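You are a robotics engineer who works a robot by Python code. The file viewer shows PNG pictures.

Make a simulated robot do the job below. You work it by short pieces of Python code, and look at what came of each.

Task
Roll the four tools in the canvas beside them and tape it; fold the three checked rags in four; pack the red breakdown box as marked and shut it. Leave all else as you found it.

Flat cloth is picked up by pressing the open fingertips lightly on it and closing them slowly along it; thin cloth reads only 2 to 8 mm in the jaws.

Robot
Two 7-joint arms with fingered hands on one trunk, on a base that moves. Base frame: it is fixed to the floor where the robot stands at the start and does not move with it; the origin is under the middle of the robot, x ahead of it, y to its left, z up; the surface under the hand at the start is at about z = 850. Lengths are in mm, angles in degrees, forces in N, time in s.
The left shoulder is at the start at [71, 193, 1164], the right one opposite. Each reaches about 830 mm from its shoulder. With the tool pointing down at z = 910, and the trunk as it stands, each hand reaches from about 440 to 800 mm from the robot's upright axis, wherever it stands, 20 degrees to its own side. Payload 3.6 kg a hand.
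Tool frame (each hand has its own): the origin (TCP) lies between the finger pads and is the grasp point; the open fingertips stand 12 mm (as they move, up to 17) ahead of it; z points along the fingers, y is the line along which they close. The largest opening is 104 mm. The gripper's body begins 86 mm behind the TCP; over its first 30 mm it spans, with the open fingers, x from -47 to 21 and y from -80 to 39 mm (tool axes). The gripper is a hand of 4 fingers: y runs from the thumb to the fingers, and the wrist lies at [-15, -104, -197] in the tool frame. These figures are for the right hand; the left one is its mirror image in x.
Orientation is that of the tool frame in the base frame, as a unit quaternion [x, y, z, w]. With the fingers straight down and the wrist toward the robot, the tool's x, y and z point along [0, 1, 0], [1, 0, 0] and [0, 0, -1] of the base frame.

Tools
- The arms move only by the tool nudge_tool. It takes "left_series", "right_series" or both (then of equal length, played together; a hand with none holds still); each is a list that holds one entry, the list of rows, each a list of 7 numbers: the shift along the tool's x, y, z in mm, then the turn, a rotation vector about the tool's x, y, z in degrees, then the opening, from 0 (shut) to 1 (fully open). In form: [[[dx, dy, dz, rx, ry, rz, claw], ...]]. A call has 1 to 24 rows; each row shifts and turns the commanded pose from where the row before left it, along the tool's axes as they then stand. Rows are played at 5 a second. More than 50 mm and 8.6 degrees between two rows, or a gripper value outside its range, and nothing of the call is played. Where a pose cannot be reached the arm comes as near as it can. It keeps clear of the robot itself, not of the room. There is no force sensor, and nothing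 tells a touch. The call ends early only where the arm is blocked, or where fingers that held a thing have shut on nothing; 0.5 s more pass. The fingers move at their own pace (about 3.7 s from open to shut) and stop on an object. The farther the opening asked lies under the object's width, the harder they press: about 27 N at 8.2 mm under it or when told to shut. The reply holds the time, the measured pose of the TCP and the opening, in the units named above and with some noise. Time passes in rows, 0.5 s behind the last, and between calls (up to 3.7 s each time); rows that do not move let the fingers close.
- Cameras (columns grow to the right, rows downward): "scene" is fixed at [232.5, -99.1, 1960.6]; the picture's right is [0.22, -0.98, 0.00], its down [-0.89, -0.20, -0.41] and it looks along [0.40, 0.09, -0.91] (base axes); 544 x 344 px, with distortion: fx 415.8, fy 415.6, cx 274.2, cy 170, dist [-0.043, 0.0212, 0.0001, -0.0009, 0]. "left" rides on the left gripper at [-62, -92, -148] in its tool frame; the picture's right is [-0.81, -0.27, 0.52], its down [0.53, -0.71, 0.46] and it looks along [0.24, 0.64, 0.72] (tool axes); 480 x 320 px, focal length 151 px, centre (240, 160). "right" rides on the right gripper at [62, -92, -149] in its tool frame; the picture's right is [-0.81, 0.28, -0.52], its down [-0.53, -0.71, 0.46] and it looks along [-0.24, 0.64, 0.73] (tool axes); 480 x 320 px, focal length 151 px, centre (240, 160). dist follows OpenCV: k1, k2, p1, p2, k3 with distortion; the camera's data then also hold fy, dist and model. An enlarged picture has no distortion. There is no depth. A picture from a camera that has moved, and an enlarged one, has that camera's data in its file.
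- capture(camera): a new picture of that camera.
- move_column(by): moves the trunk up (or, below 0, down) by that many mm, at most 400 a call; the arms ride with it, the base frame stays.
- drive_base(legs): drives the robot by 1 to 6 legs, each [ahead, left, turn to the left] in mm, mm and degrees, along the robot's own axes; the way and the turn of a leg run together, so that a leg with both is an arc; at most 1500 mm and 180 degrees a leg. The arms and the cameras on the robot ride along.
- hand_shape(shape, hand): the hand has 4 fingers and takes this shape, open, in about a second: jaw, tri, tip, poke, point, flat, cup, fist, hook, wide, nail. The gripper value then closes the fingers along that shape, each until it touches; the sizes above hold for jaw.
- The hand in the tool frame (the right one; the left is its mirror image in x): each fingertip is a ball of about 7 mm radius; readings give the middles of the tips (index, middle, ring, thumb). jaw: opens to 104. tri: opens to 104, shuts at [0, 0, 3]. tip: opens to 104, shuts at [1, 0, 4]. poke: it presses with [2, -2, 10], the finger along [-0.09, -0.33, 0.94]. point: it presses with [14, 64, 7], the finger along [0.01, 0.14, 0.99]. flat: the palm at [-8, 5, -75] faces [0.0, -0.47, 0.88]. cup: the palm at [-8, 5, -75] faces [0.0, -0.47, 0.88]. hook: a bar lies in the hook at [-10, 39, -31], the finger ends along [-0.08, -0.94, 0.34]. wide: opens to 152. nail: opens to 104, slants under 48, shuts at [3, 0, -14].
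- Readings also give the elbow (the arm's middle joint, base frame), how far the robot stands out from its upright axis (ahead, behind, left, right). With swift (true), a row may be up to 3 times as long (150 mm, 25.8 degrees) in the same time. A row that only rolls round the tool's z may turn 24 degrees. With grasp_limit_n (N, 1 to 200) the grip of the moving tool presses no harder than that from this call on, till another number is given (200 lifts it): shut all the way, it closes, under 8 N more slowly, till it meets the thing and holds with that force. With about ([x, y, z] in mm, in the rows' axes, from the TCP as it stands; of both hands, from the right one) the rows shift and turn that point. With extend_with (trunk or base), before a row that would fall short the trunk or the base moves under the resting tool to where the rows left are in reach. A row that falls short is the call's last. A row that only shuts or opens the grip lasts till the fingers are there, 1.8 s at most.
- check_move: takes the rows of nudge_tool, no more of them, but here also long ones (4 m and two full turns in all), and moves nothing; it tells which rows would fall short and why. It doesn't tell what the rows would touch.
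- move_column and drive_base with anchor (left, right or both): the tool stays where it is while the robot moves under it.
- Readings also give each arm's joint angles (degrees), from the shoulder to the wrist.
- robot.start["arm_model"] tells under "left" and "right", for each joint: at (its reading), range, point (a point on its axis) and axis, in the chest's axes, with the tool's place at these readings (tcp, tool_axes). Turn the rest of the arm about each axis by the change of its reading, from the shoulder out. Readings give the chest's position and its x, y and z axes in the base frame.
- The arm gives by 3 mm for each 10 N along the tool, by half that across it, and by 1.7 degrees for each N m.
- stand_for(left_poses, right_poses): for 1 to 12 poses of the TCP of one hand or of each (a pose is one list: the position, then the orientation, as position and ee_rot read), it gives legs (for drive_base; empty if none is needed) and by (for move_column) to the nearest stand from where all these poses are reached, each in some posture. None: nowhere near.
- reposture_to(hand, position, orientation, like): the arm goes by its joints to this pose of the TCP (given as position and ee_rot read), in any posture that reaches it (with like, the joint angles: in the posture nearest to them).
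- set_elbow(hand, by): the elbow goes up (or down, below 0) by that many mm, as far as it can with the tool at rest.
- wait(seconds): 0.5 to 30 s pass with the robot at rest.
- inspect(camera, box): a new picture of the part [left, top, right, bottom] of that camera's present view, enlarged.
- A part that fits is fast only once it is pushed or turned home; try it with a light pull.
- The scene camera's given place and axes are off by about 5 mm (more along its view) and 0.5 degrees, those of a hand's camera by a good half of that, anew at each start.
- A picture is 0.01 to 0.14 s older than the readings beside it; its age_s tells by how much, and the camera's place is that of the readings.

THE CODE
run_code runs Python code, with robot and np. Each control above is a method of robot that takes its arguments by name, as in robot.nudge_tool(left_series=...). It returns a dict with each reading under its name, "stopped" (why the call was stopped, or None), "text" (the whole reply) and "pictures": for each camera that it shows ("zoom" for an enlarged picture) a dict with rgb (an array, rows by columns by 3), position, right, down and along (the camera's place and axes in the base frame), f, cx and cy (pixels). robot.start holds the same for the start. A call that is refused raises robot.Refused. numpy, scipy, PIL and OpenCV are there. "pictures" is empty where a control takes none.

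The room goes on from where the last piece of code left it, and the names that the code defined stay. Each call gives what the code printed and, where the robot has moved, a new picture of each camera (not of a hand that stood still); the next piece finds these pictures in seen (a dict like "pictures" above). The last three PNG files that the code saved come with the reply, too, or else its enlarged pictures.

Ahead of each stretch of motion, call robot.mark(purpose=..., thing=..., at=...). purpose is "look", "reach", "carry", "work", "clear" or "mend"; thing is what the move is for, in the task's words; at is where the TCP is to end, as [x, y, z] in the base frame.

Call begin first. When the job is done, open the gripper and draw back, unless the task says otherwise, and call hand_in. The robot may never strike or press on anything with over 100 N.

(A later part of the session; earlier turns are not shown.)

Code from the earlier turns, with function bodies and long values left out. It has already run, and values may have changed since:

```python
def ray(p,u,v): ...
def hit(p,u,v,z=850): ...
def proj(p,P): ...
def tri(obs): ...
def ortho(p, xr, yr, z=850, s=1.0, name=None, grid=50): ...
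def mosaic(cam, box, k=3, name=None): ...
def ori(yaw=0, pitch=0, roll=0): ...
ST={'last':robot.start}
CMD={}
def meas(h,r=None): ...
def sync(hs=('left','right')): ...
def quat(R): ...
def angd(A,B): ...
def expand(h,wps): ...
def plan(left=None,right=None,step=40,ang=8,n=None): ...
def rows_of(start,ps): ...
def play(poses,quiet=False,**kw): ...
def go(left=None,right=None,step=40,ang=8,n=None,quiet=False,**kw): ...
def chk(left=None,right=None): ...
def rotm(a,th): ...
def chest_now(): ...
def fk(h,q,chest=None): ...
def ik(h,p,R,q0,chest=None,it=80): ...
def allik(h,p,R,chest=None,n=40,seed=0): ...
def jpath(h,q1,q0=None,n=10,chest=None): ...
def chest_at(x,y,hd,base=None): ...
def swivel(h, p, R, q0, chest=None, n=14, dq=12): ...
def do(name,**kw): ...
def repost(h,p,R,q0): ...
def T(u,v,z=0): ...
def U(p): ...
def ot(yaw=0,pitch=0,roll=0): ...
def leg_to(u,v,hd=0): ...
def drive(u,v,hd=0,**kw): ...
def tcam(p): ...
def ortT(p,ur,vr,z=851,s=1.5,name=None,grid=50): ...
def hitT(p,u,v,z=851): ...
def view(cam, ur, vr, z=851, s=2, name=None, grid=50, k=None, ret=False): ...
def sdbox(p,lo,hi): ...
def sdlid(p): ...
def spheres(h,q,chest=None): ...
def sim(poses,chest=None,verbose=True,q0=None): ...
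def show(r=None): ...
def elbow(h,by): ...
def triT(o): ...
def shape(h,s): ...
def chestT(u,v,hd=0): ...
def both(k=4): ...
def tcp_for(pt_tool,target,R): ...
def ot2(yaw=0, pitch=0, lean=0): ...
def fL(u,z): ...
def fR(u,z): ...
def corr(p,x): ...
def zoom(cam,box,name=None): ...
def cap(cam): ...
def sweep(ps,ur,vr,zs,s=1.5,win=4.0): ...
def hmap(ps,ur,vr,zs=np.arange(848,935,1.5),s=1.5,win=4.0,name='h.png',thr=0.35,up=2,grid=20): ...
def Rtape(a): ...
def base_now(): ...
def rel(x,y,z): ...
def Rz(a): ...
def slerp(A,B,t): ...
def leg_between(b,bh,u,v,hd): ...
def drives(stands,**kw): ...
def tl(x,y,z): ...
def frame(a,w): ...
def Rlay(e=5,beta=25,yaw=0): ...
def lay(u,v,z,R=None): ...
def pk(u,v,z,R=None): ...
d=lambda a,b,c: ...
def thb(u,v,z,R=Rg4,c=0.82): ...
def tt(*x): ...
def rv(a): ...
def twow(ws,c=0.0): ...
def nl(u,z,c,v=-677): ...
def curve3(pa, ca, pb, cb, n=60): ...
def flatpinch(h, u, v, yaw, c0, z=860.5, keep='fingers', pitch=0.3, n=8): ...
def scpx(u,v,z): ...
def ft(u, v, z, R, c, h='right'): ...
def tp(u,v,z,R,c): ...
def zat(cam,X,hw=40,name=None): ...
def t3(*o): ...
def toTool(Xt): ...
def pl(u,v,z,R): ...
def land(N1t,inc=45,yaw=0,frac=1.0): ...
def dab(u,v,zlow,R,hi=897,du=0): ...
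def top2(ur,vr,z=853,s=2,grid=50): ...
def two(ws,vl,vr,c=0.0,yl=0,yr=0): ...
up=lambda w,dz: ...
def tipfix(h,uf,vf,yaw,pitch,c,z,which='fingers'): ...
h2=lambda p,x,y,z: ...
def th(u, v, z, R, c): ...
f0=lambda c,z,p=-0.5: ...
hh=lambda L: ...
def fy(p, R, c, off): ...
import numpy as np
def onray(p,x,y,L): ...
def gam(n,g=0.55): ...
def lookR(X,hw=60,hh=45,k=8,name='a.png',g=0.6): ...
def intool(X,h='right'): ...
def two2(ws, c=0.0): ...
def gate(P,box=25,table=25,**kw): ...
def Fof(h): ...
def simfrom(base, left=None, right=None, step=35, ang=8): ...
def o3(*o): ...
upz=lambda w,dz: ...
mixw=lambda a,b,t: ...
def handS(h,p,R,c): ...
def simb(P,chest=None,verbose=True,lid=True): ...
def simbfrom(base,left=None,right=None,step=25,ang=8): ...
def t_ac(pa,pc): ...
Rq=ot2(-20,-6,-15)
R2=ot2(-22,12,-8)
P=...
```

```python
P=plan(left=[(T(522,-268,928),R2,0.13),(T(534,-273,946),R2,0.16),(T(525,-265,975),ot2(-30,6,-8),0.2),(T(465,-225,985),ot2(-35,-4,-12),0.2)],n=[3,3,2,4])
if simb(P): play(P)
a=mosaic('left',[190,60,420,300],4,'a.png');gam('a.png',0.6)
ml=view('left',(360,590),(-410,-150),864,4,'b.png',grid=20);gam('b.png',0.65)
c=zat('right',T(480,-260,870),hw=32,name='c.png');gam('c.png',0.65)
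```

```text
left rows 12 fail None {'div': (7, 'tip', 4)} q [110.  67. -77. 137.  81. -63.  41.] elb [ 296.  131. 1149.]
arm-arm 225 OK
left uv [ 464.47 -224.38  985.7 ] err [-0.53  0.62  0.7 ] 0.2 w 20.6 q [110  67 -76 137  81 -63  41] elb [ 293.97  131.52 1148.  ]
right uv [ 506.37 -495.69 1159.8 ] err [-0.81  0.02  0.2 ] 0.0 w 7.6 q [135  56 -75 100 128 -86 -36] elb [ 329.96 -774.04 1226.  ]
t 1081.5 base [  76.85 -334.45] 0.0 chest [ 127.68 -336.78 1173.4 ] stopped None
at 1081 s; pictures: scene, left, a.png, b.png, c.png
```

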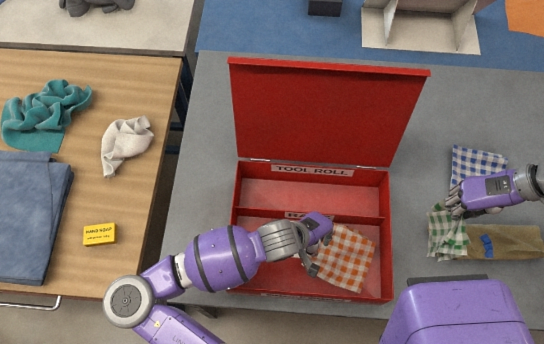

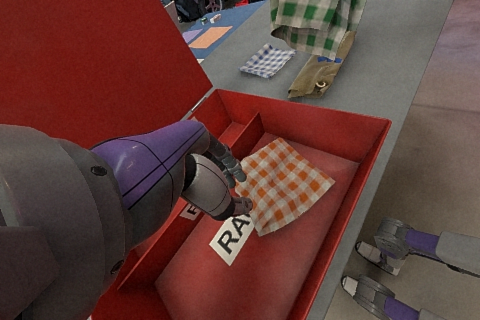

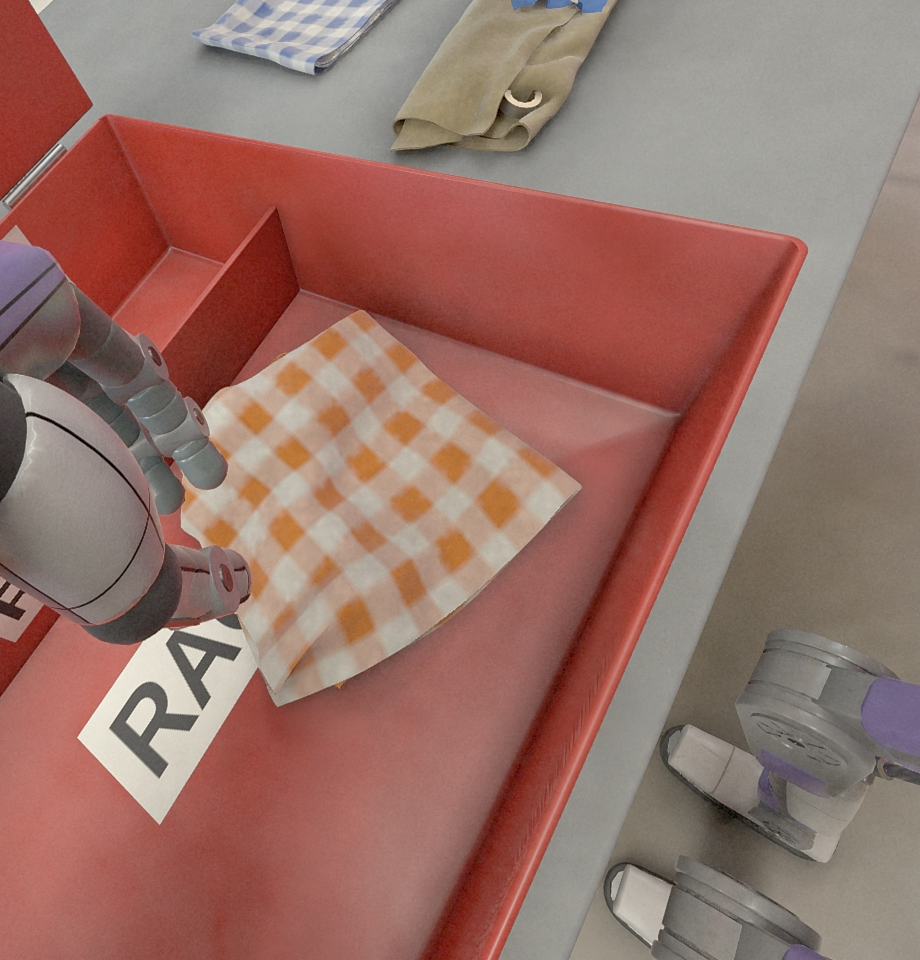

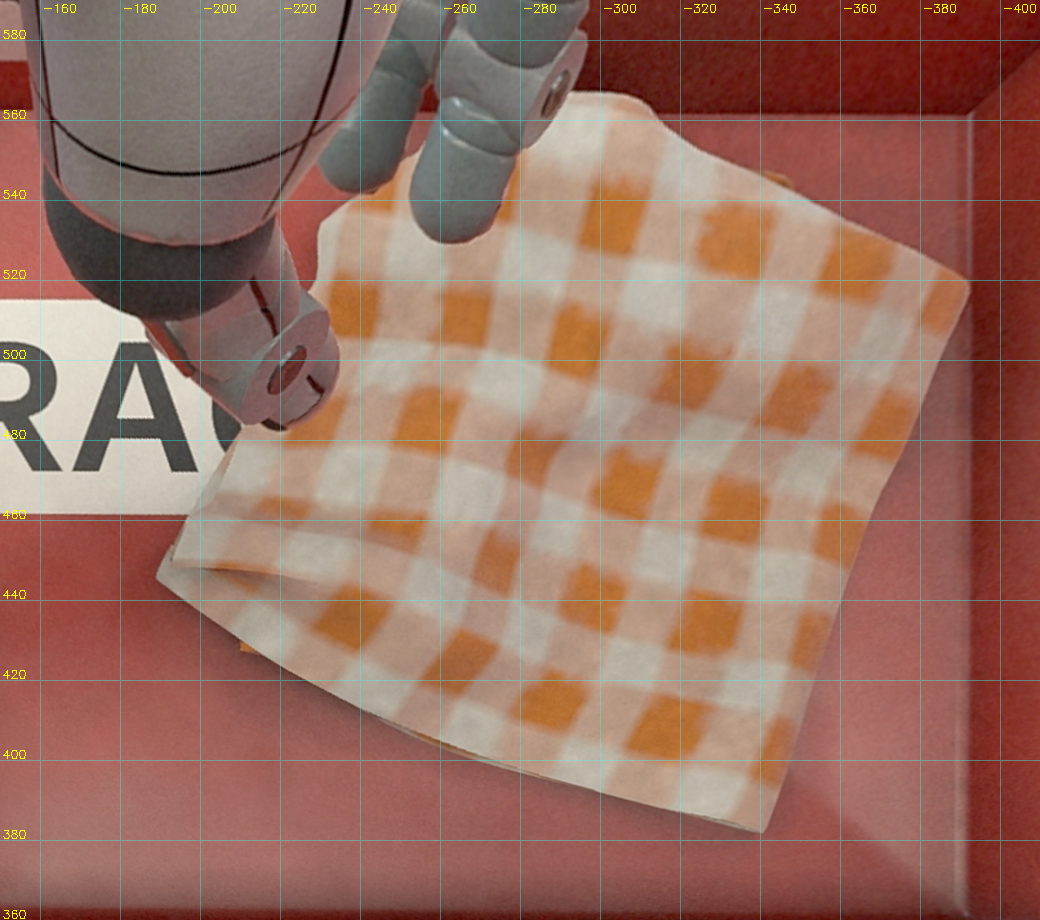

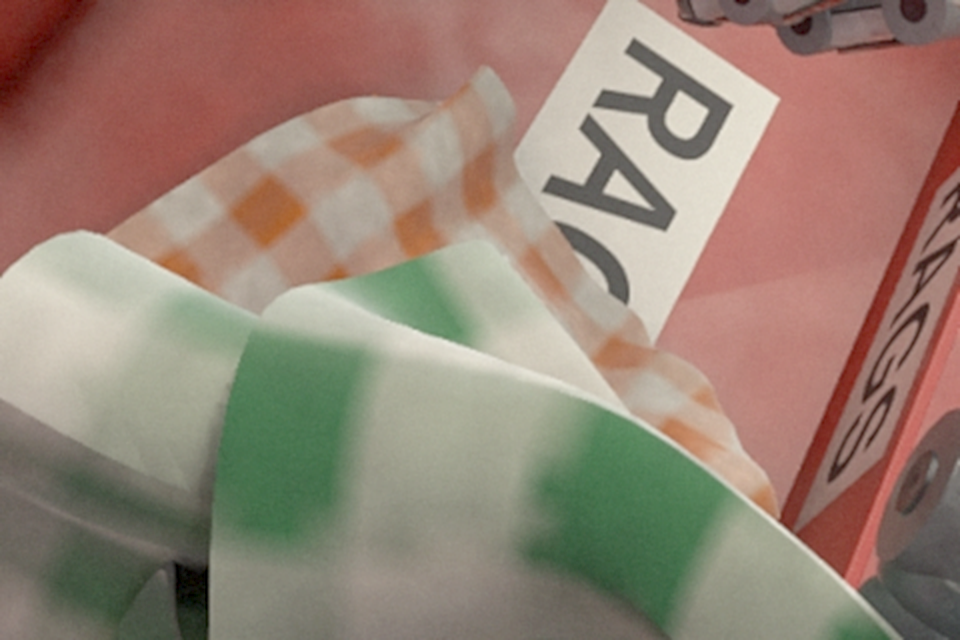

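```python
robot.mark(purpose='mend',thing='orange checked rag',at=[float(x) for x in T(456,-295,868)])
P=plan(left=[(T(474,-268,950),ot(-90,0),0.5),(T(478,-280,905),ot(-100,0),0.5),(T(478,-280,880),ot(-100,0),0.5),(T(478,-280,869),ot(-100,0),0.5)],step=[20,14,9,4])
if simb(P): play(P)
a5=mosaic('left',[170,80,420,320],4,'a.png');gam('a.png',0.6)
print(ST['last']['left_fingertips'])
```

```text
left rows 18 fail None {'left': (53, 'forearm', 17), 'right': (54, 'pip', 11), 'div': (50, 'body', 17)} q [ 97.  48. -82. 113.  98. -59. -43.] elb [ 363.   68. 1085.]
arm-arm 218 OK
left uv [ 477.41 -279.94  869.7 ] err [-0.59  0.06  0.7 ] 0.3 w 51.7 q [ 97  48 -82 114  98 -58 -42] elb [ 361.48   69.63 1084.  ]
right uv [ 506.29 -495.58 1159.9 ] err [-0.89  0.13  0.3 ] 0.1 w 7.6 q [135  56 -75 100 128 -86 -36] elb [ 329.96 -774.04 1226.  ]
t 1085.4 base [  76.85 -334.45] 0.0 chest [ 127.58 -336.76 1173.1 ] stopped None
[[-6.6, 32.9, 3.8], [10.7, 32.4, 4.5], [27.9, 34.0, 0.1], [-0.3, -33.7, 2.6]]
at 1085 s; pictures: scene, left, a.png
```

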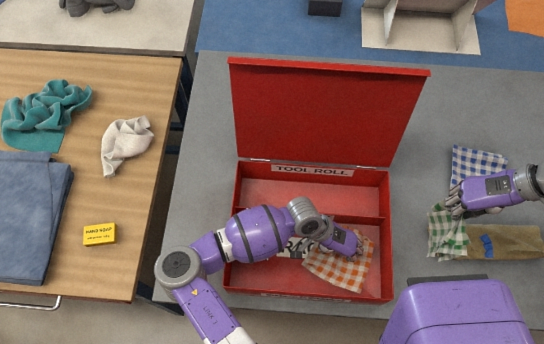

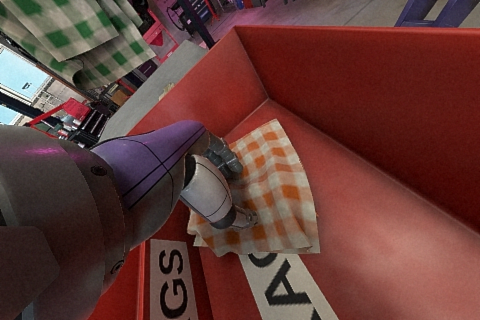

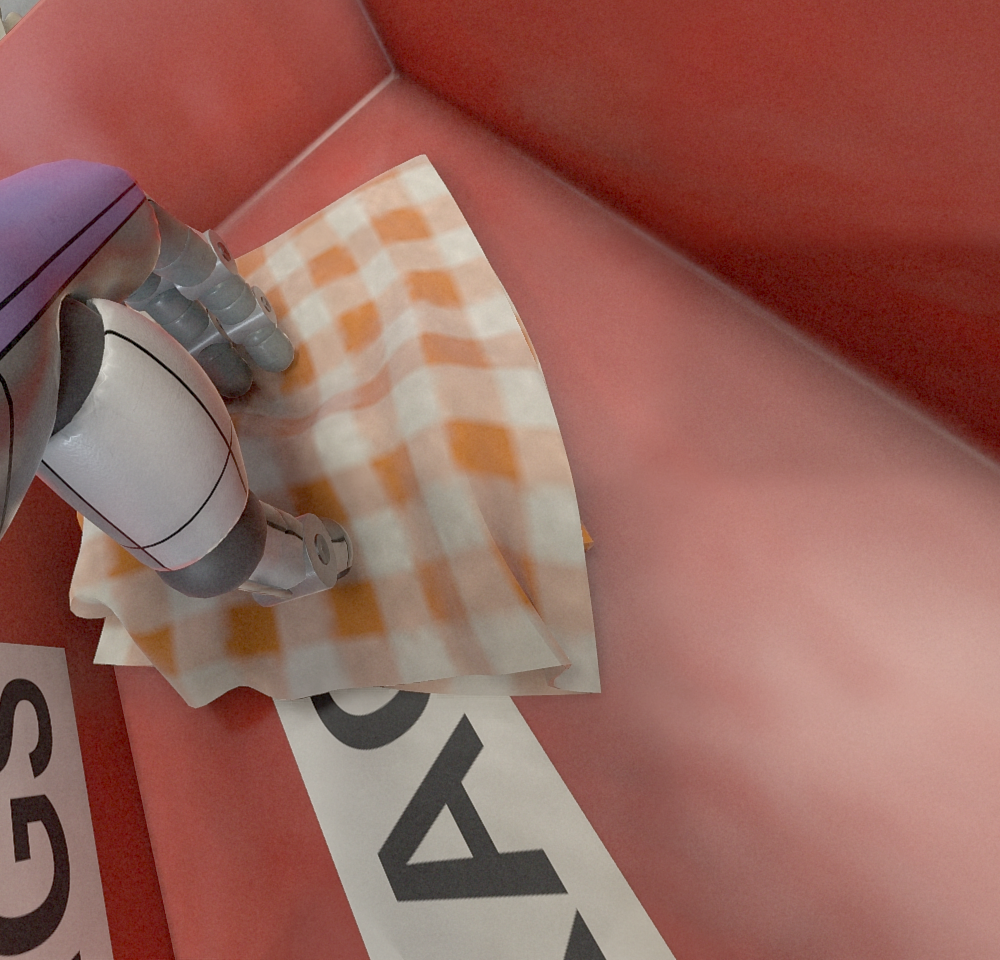

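```python
P=plan(left=[(T(478,-280,864.5),ot(-100,0),0.5),(T(457,-295,864.5),ot(-80,0),0.5)],n=[2,7])
if simb(P): play(P)
a5=mosaic('left',[170,80,420,320],4,'a.png');gam('a.png',0.6)
ms=view('scene',(360,590),(-410,-150),862,4,'b.png',grid=20);gam('b.png',0.65)
```

```text
left rows 9 fail None {'front': (28, 'cam', 8), 'left': (50, 'forearm', 8), 'right': (44, 'pip', 8), 'div': (47, 'body', 1)} q [ 96.  51. -85. 126.  75. -51.  -7.] elb [ 349.   80. 1081.]
arm-arm 260 OK
left uv [ 458.22 -294.43  868.6 ] err [1.22 0.57 4.1 ] 0.3 w 52.3 q [ 96  51 -85 126  76 -51  -7] elb [ 349.98   80.57 1084.  ]
right uv [ 506.13 -495.25 1159.9 ] err [-1.04  0.46  0.3 ] 0.2 w 7.6 q [135  56 -75 100 128 -86 -36] elb [ 329.96 -774.04 1226.  ]
t 1087.7 base [  76.85 -334.45] 0.0 chest [ 127.52 -336.45 1173.1 ] stopped None
at 1088 s; pictures: scene, left, a.png, b.png
```

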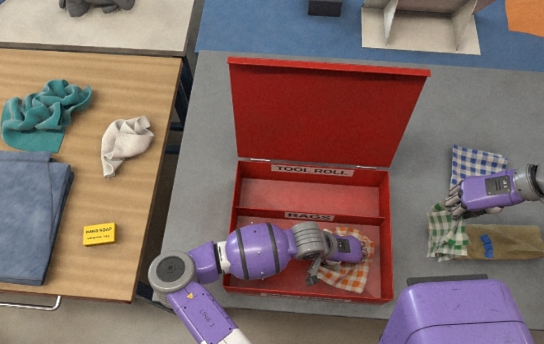

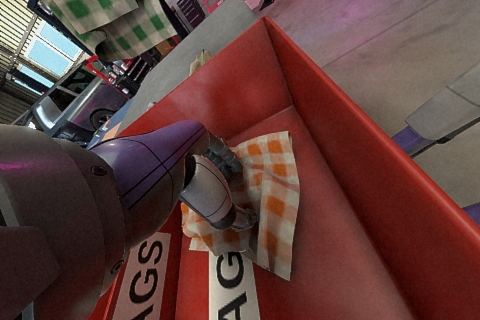

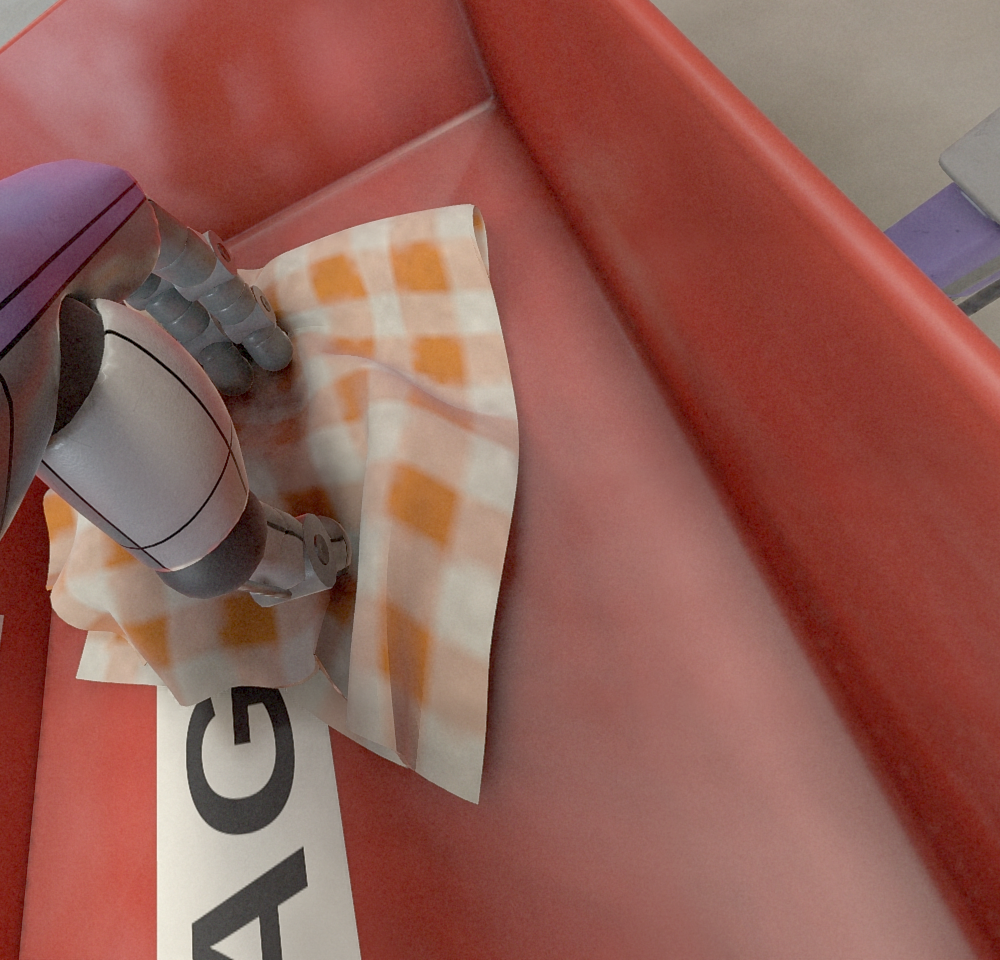

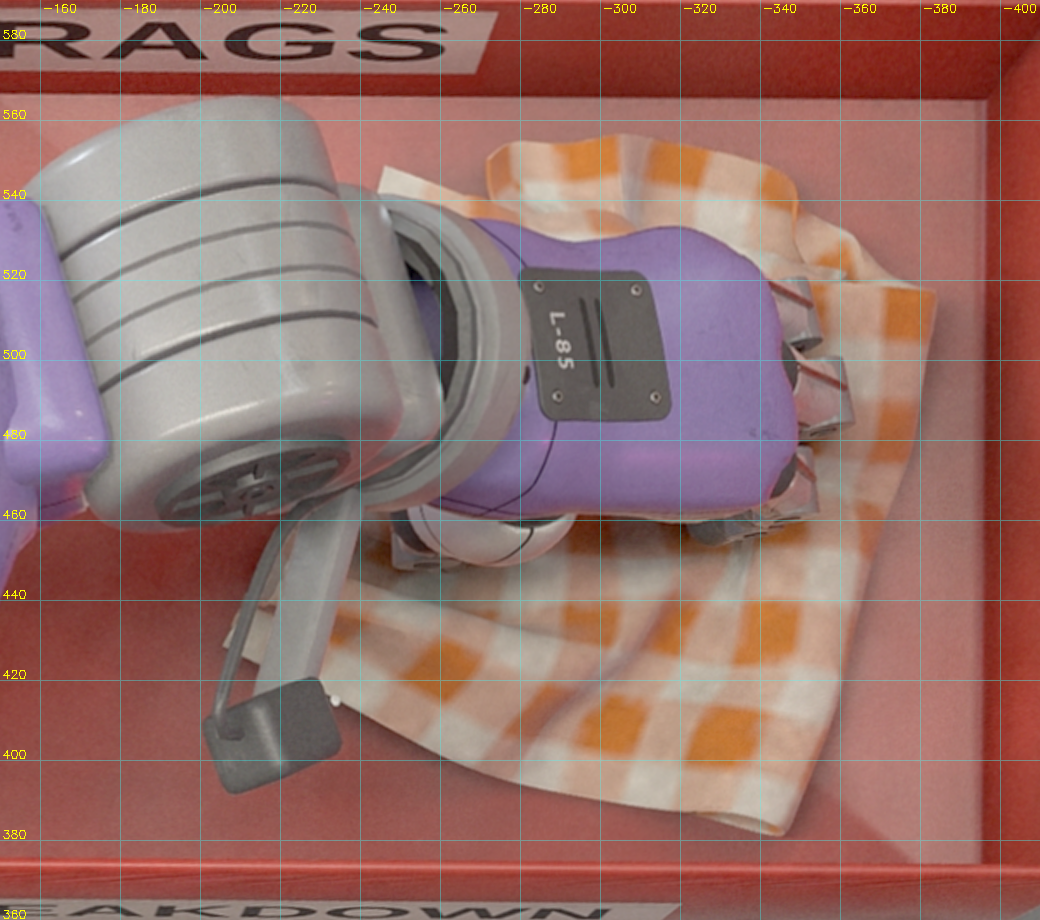

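```python
import inspect as _i
show()
print({h:(U(CMD[h][0]).round(1),CMD[h][2]) for h in CMD})
```

```text
<lambda> (w, dz)
<lambda> (a, b, t)
left uv [ 458.22 -294.43  868.6 ] err [1.22 0.57 4.1 ] 0.3 w 52.3 q [ 96  51 -85 126  76 -51  -7] elb [ 349.98   80.57 1084.  ]
right uv [ 506.13 -495.25 1159.9 ] err [-1.04  0.46  0.3 ] 0.2 w 7.6 q [135  56 -75 100 128 -86 -36] elb [ 329.96 -774.04 1226.  ]
t 1087.7 base [  76.85 -334.45] 0.0 chest [ 127.52 -336.45 1173.1 ] stopped None
{'left': (array([ 457. , -295. ,  864.5]), 0.5), 'right': (array([ 507.2, -495.7, 1159.6]), 0.0)}
at 1088 s; pictures: none, as the robot has not moved
```

```python
robot.mark(purpose="clear",thing="orange checked rag",at=[float(x) for x in T(457,-250,1000)])
R=ot(-80,0)
P=plan(left=[(T(457,-295,885),R,0.5),(T(457,-290,930),R,0.5),(T(457,-250,1000),ot(-82,0),0.5)],step=25)
ok=simb(P)
print(ok)
if ok: play(P)
show()
```

```text
left rows 7 fail None {'front': (48, 'cam', 0), 'right': (44, 'pip', 0), 'div': (59, 'pip', 0)} q [110.  60. -74. 129. 101. -64. -14.] elb [ 329.  110. 1146.]
arm-arm 207 OK
True
left uv [ 456.  -249.6 1001. ] err [-1.   0.4  1. ] 0.3 w 51.9 q [110  60 -73 129 101 -64 -14] elb [ 327.17  110.32 1146.  ]
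right uv [ 506.37 -495.69 1159.9 ] err [-0.81  0.02  0.3 ] 0.0 w 7.6 q [134  56 -75 101 128 -86 -36] elb [ 329.96 -774.04 1226.  ]
t 1089.8 base [  76.85 -334.45] 0.0 chest [ 127.48 -336.75 1174.3 ] stopped None
left uv [ 456.  -249.6 1001. ] err [-1.   0.4  1. ] 0.3 w 51.9 q [110  60 -73 129 101 -64 -14] elb [ 327.17  110.32 1146.  ]
right uv [ 506.37 -495.69 1159.9 ] err [-0.81  0.02  0.3 ] 0.0 w 7.6 q [134  56 -75 101 128 -86 -36] elb [ 329.96 -774.04 1226.  ]
t 1089.8 base [  76.85 -334.45] 0.0 chest [ 127.48 -336.75 1174.3 ] stopped None
at 1090 s; pictures: scene, left
```

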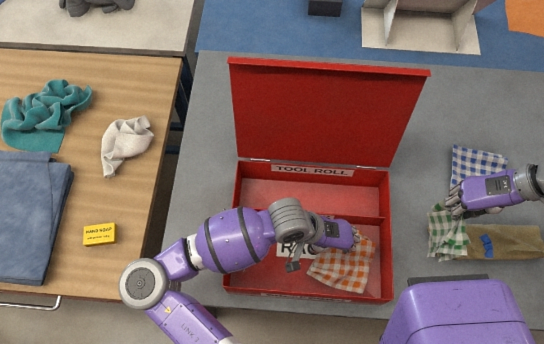

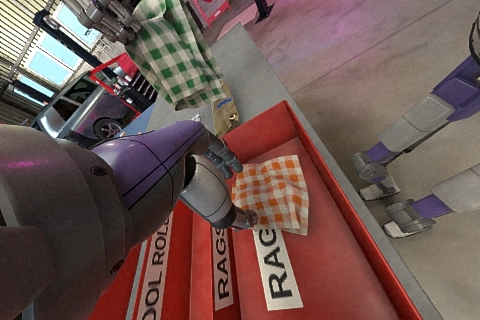

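```python
r=robot.inspect(camera="scene",box=[295,215,395,305])
r2=robot.inspect(camera="left",box=[215,135,335,245])
```

```text
at 1090 s; pictures: 5660_zoom.png, 5661_zoom.png
```

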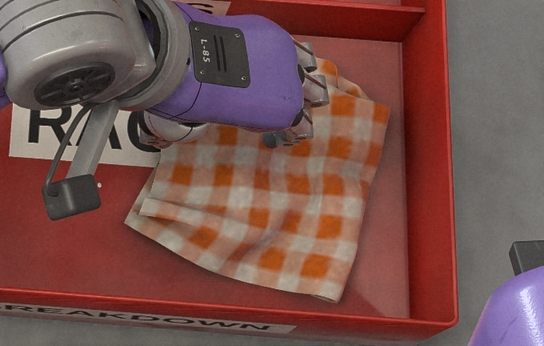

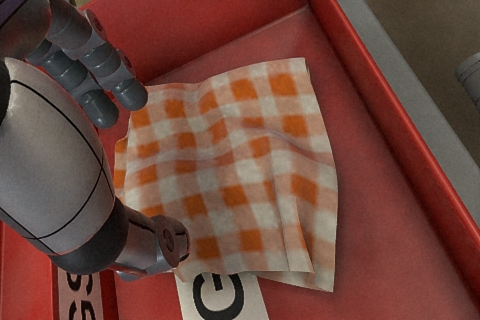

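```python
robot.mark(purpose="clear",thing="orange checked rag",at=[float(x) for x in T(470,-130,1040)])
P=plan(left=[(T(470,-130,1040),ot(-85,0),0.5)],step=35)
ok=simb(P)
print(ok)
if ok: play(P,quiet=True)
show()
r=robot.inspect(camera="scene",box=[295,215,395,305])
```

```text
left rows 4 fail None {} q [111.  75. -67. 118. 120. -76. -40.] elb [ 257.  149. 1162.]
arm-arm 227 OK
True
left uv [ 468.32 -129.38 1040.4 ] err [-1.68  0.62  0.4 ] 0.3 w 51.9 q [110  75 -67 118 120 -76 -41] elb [ 255.23  149.52 1163.  ]
right uv [ 506.3  -495.48 1159.7 ] err [-0.87  0.23  0.1 ] 0.0 w 7.6 q [134  56 -75 101 128 -86 -36] elb [ 328.97 -773.89 1227.  ]
t 1091.1 base [  76.85 -334.45] 0.0 chest [ 127.08 -336.69 1175.6 ] stopped None
at 1092 s; pictures: scene, left, 5663_zoom.png
```

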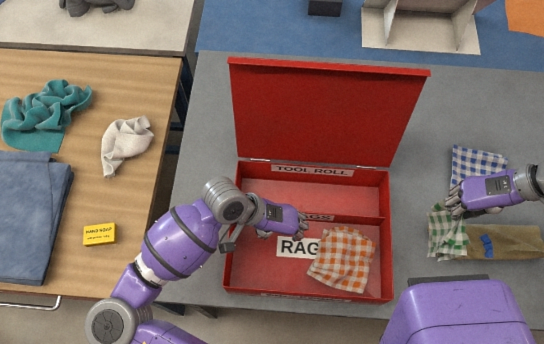

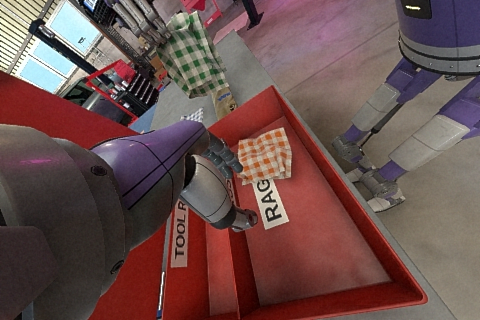

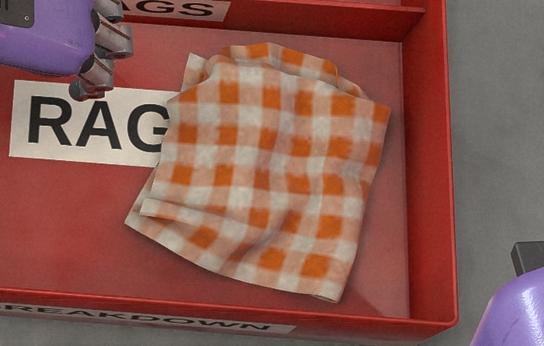

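```python
view('scene',(370,590),(-410,-170),z=866,s=4,name='a.png',grid=50,k=6)
r2=robot.inspect(camera="left",box=[230,118,305,188])
```

```text
at 1092 s; pictures: a.png
```

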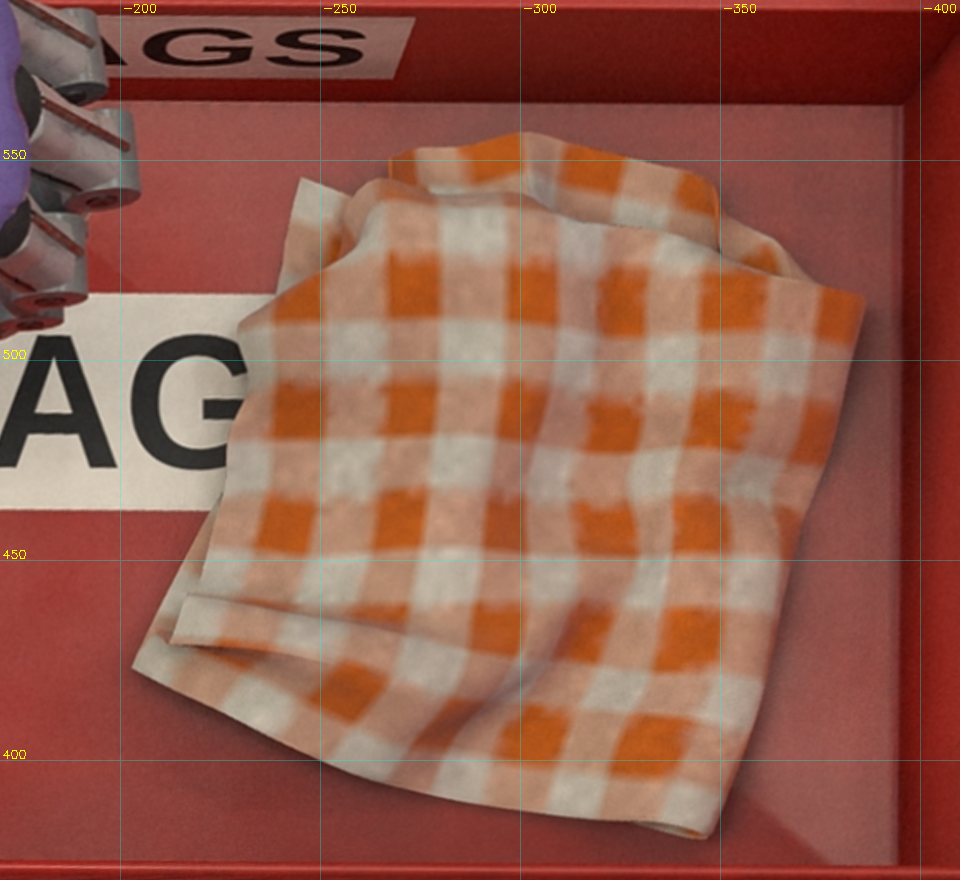

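```python
r2=robot.inspect(camera="left",box=[228,118,308,188])
r3=robot.inspect(camera="right",box=[0,0,480,320])
```

```text
at 1092 s; pictures: 5671_zoom.png, 5672_zoom.png
```

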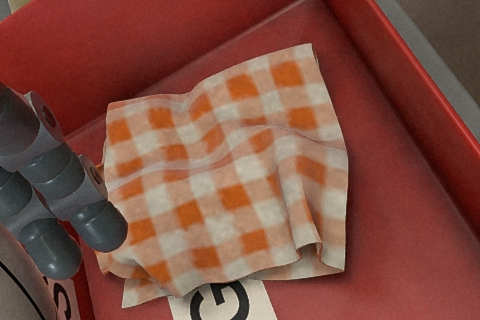

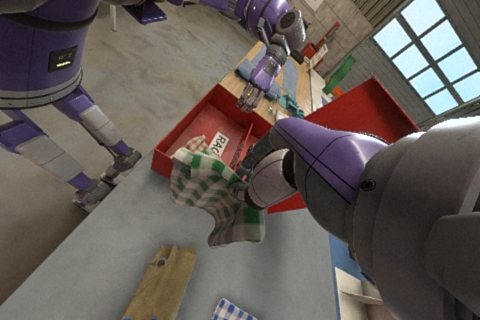

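```python
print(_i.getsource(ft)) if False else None
def tipsT(pos,R,c,h='left'):
    s=-1 if h=='left' else 1
    o=np.array([[6,59,3],[-11,59,4],[-28,60,0],[0,-60,2]],float); sh=np.array([[6,7,4],[-11,7,4],[-27,8,0],[0,-8,3]],float)
    t=sh+(o-sh)*c; t[:,0]*=s
    Rm=R.as_matrix() if hasattr(R,'as_matrix') else R
    return np.array([U(pos+Rm@x) for x in t])
R=ot(-20,0); print(type(R))
w=th(414,-240,870,R,0.3); print(w if not isinstance(w,tuple) else (U(w[0]),w[2]))
print(tipsT(w[0],R,0.3).round(1))
for yaw,pit,lean in [(-20,0,0),(-25,0,-10),(-30,3,-10),(-35,3,-10),(-35,2,0),(-45,2,0)]:
    R=ot2(yaw,pit,lean)
    a=th(415,-240,871,R,0.3); b=th(415,-240,871,R,0.6)
    P=plan(left=[upz(a,130),a,b],step=50)
    print(yaw,pit,lean,len(P['left']) if isinstance(P,dict) else '')
    try: simb(P)
    except Exception as e: print('err',e)
    print(tipsT(a[0],R,0.3).round(0).tolist())
```

```text
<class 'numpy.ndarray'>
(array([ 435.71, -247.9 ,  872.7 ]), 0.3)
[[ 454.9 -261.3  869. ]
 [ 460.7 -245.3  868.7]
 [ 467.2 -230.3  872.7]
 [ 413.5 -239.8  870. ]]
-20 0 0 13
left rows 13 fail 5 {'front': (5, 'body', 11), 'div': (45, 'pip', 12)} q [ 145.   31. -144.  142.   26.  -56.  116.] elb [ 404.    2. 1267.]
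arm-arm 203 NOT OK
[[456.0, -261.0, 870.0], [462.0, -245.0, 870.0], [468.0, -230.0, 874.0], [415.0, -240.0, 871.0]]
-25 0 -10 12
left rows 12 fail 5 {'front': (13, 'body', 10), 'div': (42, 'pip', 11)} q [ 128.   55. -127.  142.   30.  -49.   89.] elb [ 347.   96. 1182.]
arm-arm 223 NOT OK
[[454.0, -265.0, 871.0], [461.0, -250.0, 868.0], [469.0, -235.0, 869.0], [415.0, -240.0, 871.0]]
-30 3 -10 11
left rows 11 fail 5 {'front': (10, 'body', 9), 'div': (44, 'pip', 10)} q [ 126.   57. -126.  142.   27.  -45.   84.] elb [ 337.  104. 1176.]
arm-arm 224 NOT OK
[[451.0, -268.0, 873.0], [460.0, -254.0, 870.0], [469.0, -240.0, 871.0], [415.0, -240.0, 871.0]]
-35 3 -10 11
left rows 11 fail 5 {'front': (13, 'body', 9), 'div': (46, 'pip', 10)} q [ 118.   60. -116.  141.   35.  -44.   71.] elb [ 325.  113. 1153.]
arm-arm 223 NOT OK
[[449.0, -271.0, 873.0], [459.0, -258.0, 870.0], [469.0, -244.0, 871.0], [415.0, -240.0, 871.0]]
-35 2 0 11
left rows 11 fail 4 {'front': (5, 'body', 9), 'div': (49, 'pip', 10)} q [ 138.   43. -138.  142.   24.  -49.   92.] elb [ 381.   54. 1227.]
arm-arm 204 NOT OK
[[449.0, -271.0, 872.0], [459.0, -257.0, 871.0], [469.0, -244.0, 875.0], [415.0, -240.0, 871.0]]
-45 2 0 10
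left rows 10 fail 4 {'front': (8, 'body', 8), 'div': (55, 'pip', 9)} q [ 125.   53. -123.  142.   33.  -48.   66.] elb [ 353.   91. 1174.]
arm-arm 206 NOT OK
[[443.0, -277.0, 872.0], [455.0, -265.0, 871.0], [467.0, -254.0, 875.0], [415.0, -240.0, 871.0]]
at 1092 s; pictures: none, as the robot has not moved
```

```python
for yaw,pit,lean in [(-150,0,0),(-160,0,0),(-170,0,0),(-160,0,-12),(-170,0,-12),(-160,0,12)]:
    R=ot2(yaw,pit,lean)
    a=ft(413,-250,870,R,0.3,'left'); b=ft(413,-250,870,R,0.6,'left')
    P=plan(left=[upz(a,100),a,b],step=50)
    print(yaw,pit,lean)
    try: simb(P)
    except Exception as e: print('err',e)
    print(tipsT(a[0],R,0.3).round(0).tolist())
```

```text
-150 0 0
left rows 12 fail None {'front': (20, 'pip', 10), 'left': (49, 'forearm', 10), 'div': (59, 'body', 11)} q [ 97.  44. -79. 105. 111. -89. -89.] elb [ 377.   48. 1080.]
arm-arm 208 OK
[[409.0, -243.0, 870.0], [417.0, -257.0, 869.0], [425.0, -272.0, 873.0], [452.0, -225.0, 871.0]]
-160 0 0
left rows 13 fail None {'front': (20, 'pip', 11), 'left': (50, 'forearm', 11), 'div': (57, 'body', 12)} q [ 97.  39. -80. 102. 110. -95. -96.] elb [ 392.   29. 1078.]
arm-arm 191 OK
[[410.0, -242.0, 870.0], [416.0, -258.0, 869.0], [421.0, -274.0, 873.0], [456.0, -232.0, 871.0]]
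-170 0 0
left rows 14 fail None {'front': (20, 'pip', 11), 'left': (54, 'elbow', 12), 'div': (55, 'thbase', 13)} q [  98.   35.  -80.  100.  109. -100. -103.] elb [ 404.    9. 1076.]
arm-arm 169 OK
[[412.0, -242.0, 870.0], [414.0, -258.0, 869.0], [416.0, -275.0, 873.0], [458.0, -240.0, 871.0]]
-160 0 -12
left rows 13 fail None {'front': (23, 'pip', 11), 'left': (56, 'elbow', 11), 'div': (46, 'body', 12)} q [  99.   32.  -83.   96.  110. -102.  -89.] elb [ 413.   -6. 1079.]
arm-arm 156 OK
[[410.0, -242.0, 872.0], [416.0, -258.0, 868.0], [421.0, -274.0, 868.0], [456.0, -232.0, 871.0]]
-170 0 -12
left rows 14 fail None {'front': (22, 'pip', 12), 'left': (56, 'elbow', 12), 'div': (49, 'body', 13)} q [ 100.   28.  -84.   95.  109. -106.  -95.] elb [ 422.  -25. 1079.]
arm-arm 133 OK
[[412.0, -242.0, 872.0], [414.0, -258.0, 868.0], [416.0, -275.0, 868.0], [458.0, -240.0, 871.0]]
-160 0 12
left rows 13 fail None {'front': (17, 'pip', 11), 'left': (46, 'forearm', 11)} q [  94.   46.  -77.  107.  111.  -87. -105.] elb [ 365.   60. 1075.]
arm-arm 223 OK
[[410.0, -242.0, 868.0], [416.0, -258.0, 871.0], [420.0, -272.0, 879.0], [456.0, -232.0, 870.0]]
at 1092 s; pictures: none, as the robot has not moved
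```

```python
L=ST['last']
print([k for k in L.keys()])
print(L['text'][:1500])
pL=robot.inspect(camera="left",box=[265,150,305,185])['pictures']['zoom']
pS=robot.inspect(camera="scene",box=[300,255,340,285])['pictures']['zoom']
```

```text
['stopped', 'text', 'clock', 'left_position', 'left_ee_rot', 'left_gripper_width', 'left_shape', 'left_fingertips', 'left_joint angles', 'left_elbow', 'right_position', 'right_ee_rot', 'right_gripper_width', 'right_shape', 'right_fingertips', 'right_joint angles', 'right_elbow', "left joints allow a turn about the tool's z of", 'trunk travel left (down, up)', 'robot x, y, heading', 'stands out', 'chest position', 'chest axes', 'pictures']
clock: 1091.1
left_position: [482.4, -57.9, 1040.4]
left_ee_rot: [0.993, 0.118, -0.002, 0.002]
left_gripper_width: 51.9
left_shape: jaw
left_fingertips: [[-5.9, 33.0, 3.5], [10.9, 33.0, 4.4], [27.9, 34.0, 0.1], [-0.3, -33.7, 2.6]]
left_joint angles: [110.5, 75.0, -67.2, 118.5, 119.9, -75.9, -40.8]
left_elbow: [230.0, 186.0, 1163.0]
right_position: [574.7, -414.2, 1159.7]
right_ee_rot: [-0.071, 0.998, 0.0, 0.0]
right_gripper_width: 7.6
right_shape: jaw
right_fingertips: [[5.8, 13.2, 3.9], [-10.7, 11.1, 3.4], [-26.8, 6.5, 1.2], [3.5, -3.4, 1.5]]
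right_joint angles: [134.2, 56.3, -75.4, 100.7, 128.3, -86.0, -36.4]
right_elbow: [441.0, -716.0, 1227.0]
left joints allow a turn about the tool's z of: [150.0, -70.0]
trunk travel left (down, up): [-397.0, 139.0]
robot x, y, heading: [126.0, -319.2, 8.6]
stands out: [500.0, 260.0, 560.0, 510.0]
chest position: [176.0, -313.9, 1175.6]
chest axes: [[0.8713, 0.1264, -0.4741], [-0.1436, 0.9896, 0.0], [0.4692, 0.0681, 0.8805]]
at 1092 s; pictures: 5673_zoom.png, 5674_zoom.png
```

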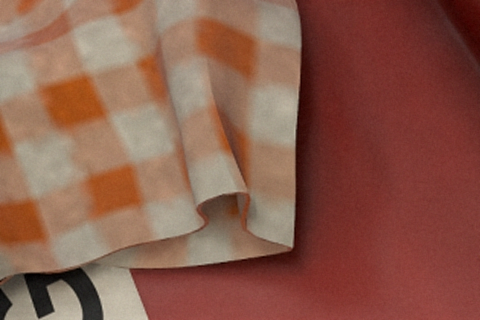

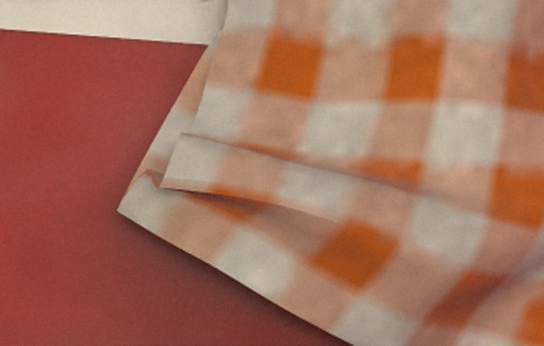

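```python
for a,b in [((197,207),(183,133)),((248,192),(160,187)),((295,248),(117,210))]:
    print(triT([(pL,*a),(pS,*b)]))
for yaw,pit,lean in [(-175,0,0),(-180,0,0),(-185,0,0),(-180,0,5)]:
    R=ot2(yaw,pit,lean)
    a=ft(411,-252,866,R,0.33,'left'); b=ft(411,-252,866,R,0.62,'left')
    P=plan(left=[upz(a,80),a,b],step=50)
    print(yaw,pit,lean)
    simb(P)
    print(tipsT(a[0],R,0.33).round(0).tolist(),tipsT(b[0],R,0.62).round(0)[3])
print([ (j['range']) for j in robot.start['arm_model']['left']['joints']] if 'joints' in robot.start['arm_model']['left'] else robot.start['arm_model']['left'].keys())
```

```text
(array([ 437.73, -215.06,  882.2 ]), array([0.3, 0.3]))
(array([ 424.53, -210.04,  886.81]), array([0.5, 0.5]))
(array([ 422.3 , -201.85,  866.36]), array([0.2, 0.2]))
-175 0 0
left rows 15 fail None {'front': (20, 'pip', 13), 'left': (52, 'elbow', 13), 'div': (53, 'thbase', 14)} q [  98.   33.  -81.   99.  108. -102. -106.] elb [ 409.   -2. 1075.]
arm-arm 163 OK
[[410.0, -244.0, 866.0], [412.0, -260.0, 865.0], [412.0, -277.0, 869.0], [460.0, -245.0, 867.0]] [ 490. -243.  867.]
-180 0 0
left rows 15 fail None {'front': (20, 'pip', 12), 'left': (51, 'elbow', 13), 'div': (53, 'thbase', 14)} q [  99.   31.  -82.   98.  108. -104. -109.] elb [ 414.  -11. 1074.]
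arm-arm 153 OK
[[411.0, -243.0, 866.0], [411.0, -260.0, 865.0], [410.0, -277.0, 869.0], [460.0, -249.0, 867.0]] [ 490. -249.  867.]
-185 0 0
left rows 16 fail None {'front': (18, 'pip', 14), 'left': (51, 'elbow', 14), 'div': (53, 'thbase', 15)} q [  99.   29.  -82.   98.  107. -106. -112.] elb [ 418.  -20. 1074.]
arm-arm 142 OK
[[412.0, -244.0, 866.0], [410.0, -260.0, 865.0], [408.0, -277.0, 869.0], [460.0, -254.0, 867.0]] [ 490. -256.  867.]
-180 0 5
left rows 15 fail None {'front': (20, 'pip', 12), 'left': (50, 'elbow', 13), 'div': (52, 'thbase', 14)} q [  97.   33.  -80.  100.  108. -102. -113.] elb [ 407.    2. 1072.]
arm-arm 169 OK
[[411.0, -244.0, 865.0], [411.0, -261.0, 866.0], [410.0, -276.0, 872.0], [460.0, -249.0, 867.0]] [ 490. -249.  867.]
dict_keys(['at', 'range', 'point', 'axis', 'slides', 'tcp', 'tool_axes'])
at 1092 s; pictures: none, as the robot has not moved
```

```python
R=ot2(-178,1.0,0)
a=ft(412.5,-254,861.5,R,0.33,'left')
print(U(a[0]),tipsT(a[0],R,0.33).round(1).tolist())
robot.mark(purpose="reach",thing="orange checked rag",at=[float(x) for x in a[0]])
P=plan(left=[(T(455,-225,990),ot(-150,0),0.36),upz(a,55),upz(a,25)],step=30)
P2=P
ok=simb(P)
if ok:
    play(P,quiet=True)
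show()
both(4)
```

```text
[ 436.62 -250.66  864.58] [[412.2, -245.5, 861.3], [412.8, -262.5, 861.0], [412.4, -278.8, 865.0], [461.7, -249.8, 861.5]]
left rows 14 fail None {'front': (22, 'pip', 12)} q [ 100.   32.  -81.  102.  111. -104. -104.] elb [ 413.   -4. 1081.]
arm-arm 168 OK
left uv [ 435.97 -250.31  889.5 ] err [-0.64  0.35 -0.08] 0.2 w 33.8 q [ 103   33  -85  102  113 -101 -105] elb [ 416.34   -2.28 1094.  ]
right uv [ 506.22 -495.37 1160.  ] err [-0.96  0.35  0.4 ] 0.2 w 7.6 q [135  56 -75 100 128 -86 -36] elb [ 329.96 -774.04 1226.  ]
t 1095.4 base [  76.85 -334.45] 0.0 chest [ 127.61 -336.57 1173.1 ] stopped None
at 1097 s; pictures: scene, left, z1.png, z2.png
```

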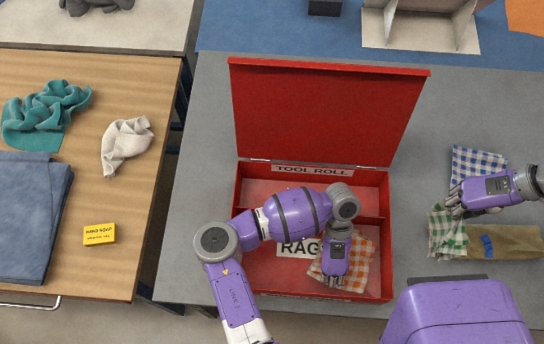

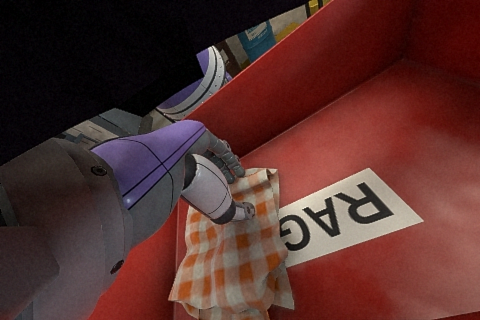

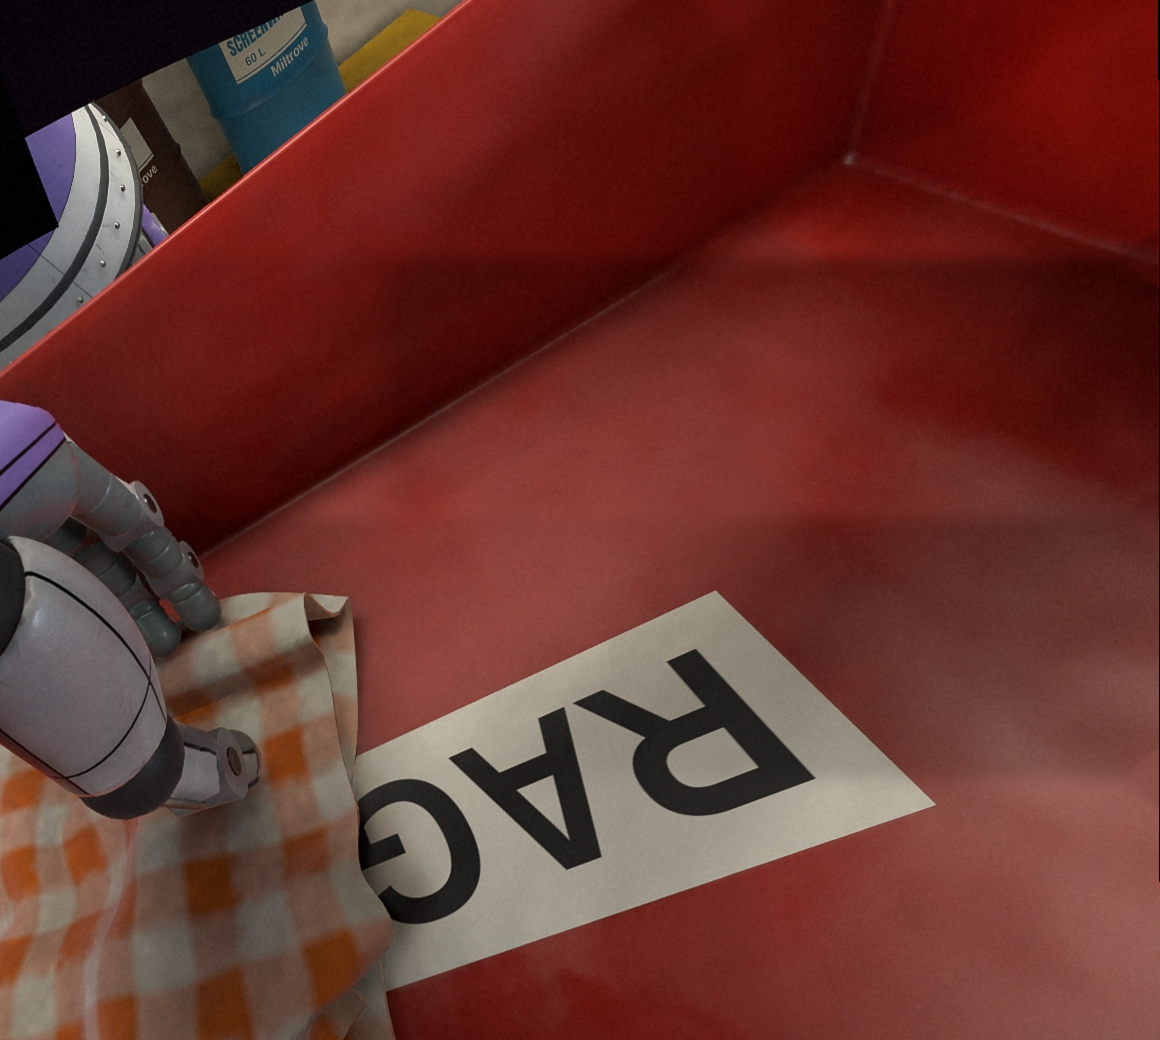

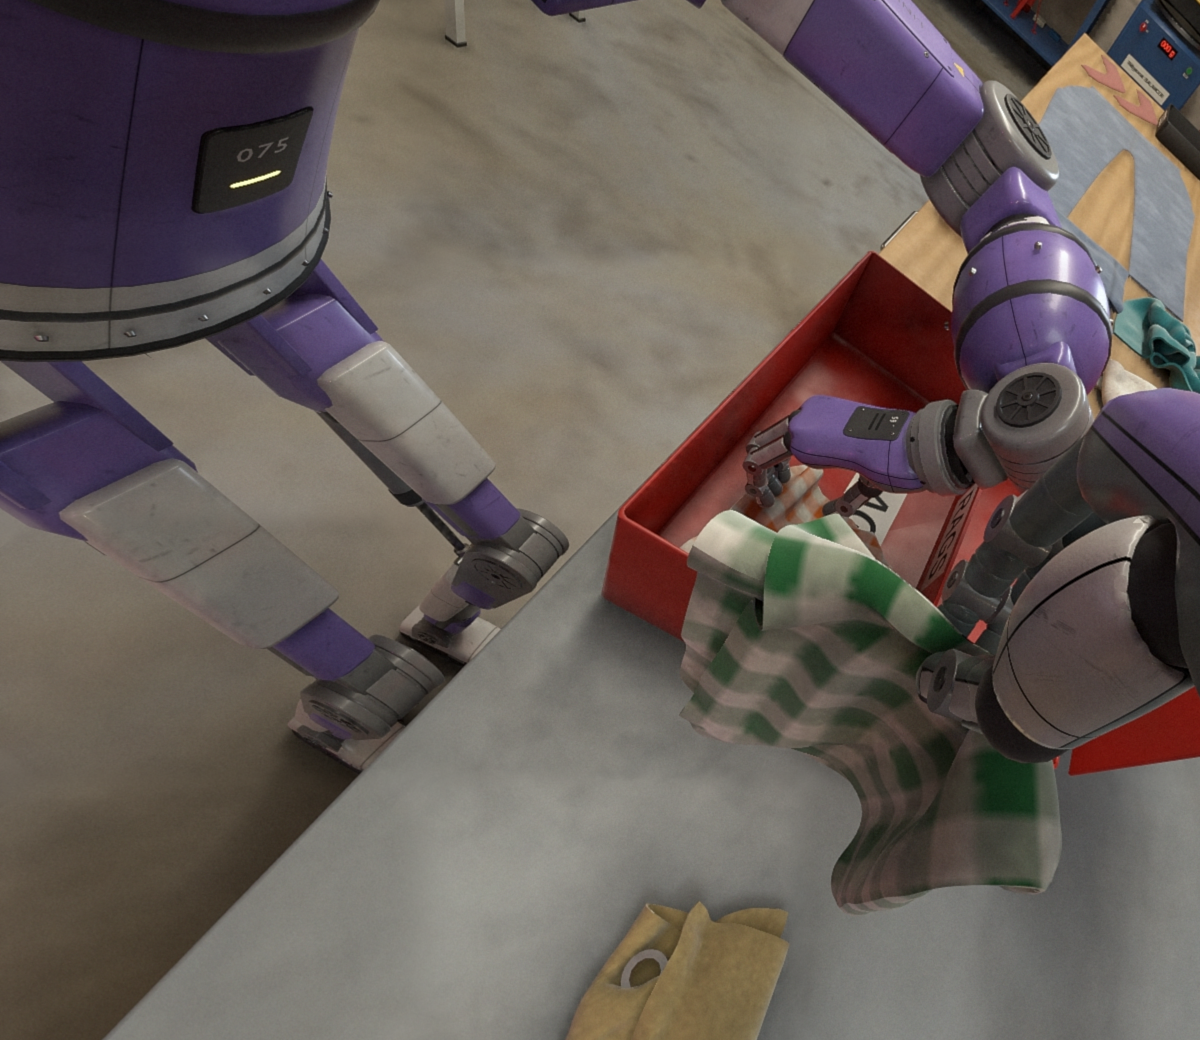

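```python
r=robot.inspect(camera="left",box=[160,155,320,320])
r=robot.inspect(camera="left",box=[215,255,305,320])
```

```text
at 1097 s; pictures: 5701_zoom.png, 5702_zoom.png
```

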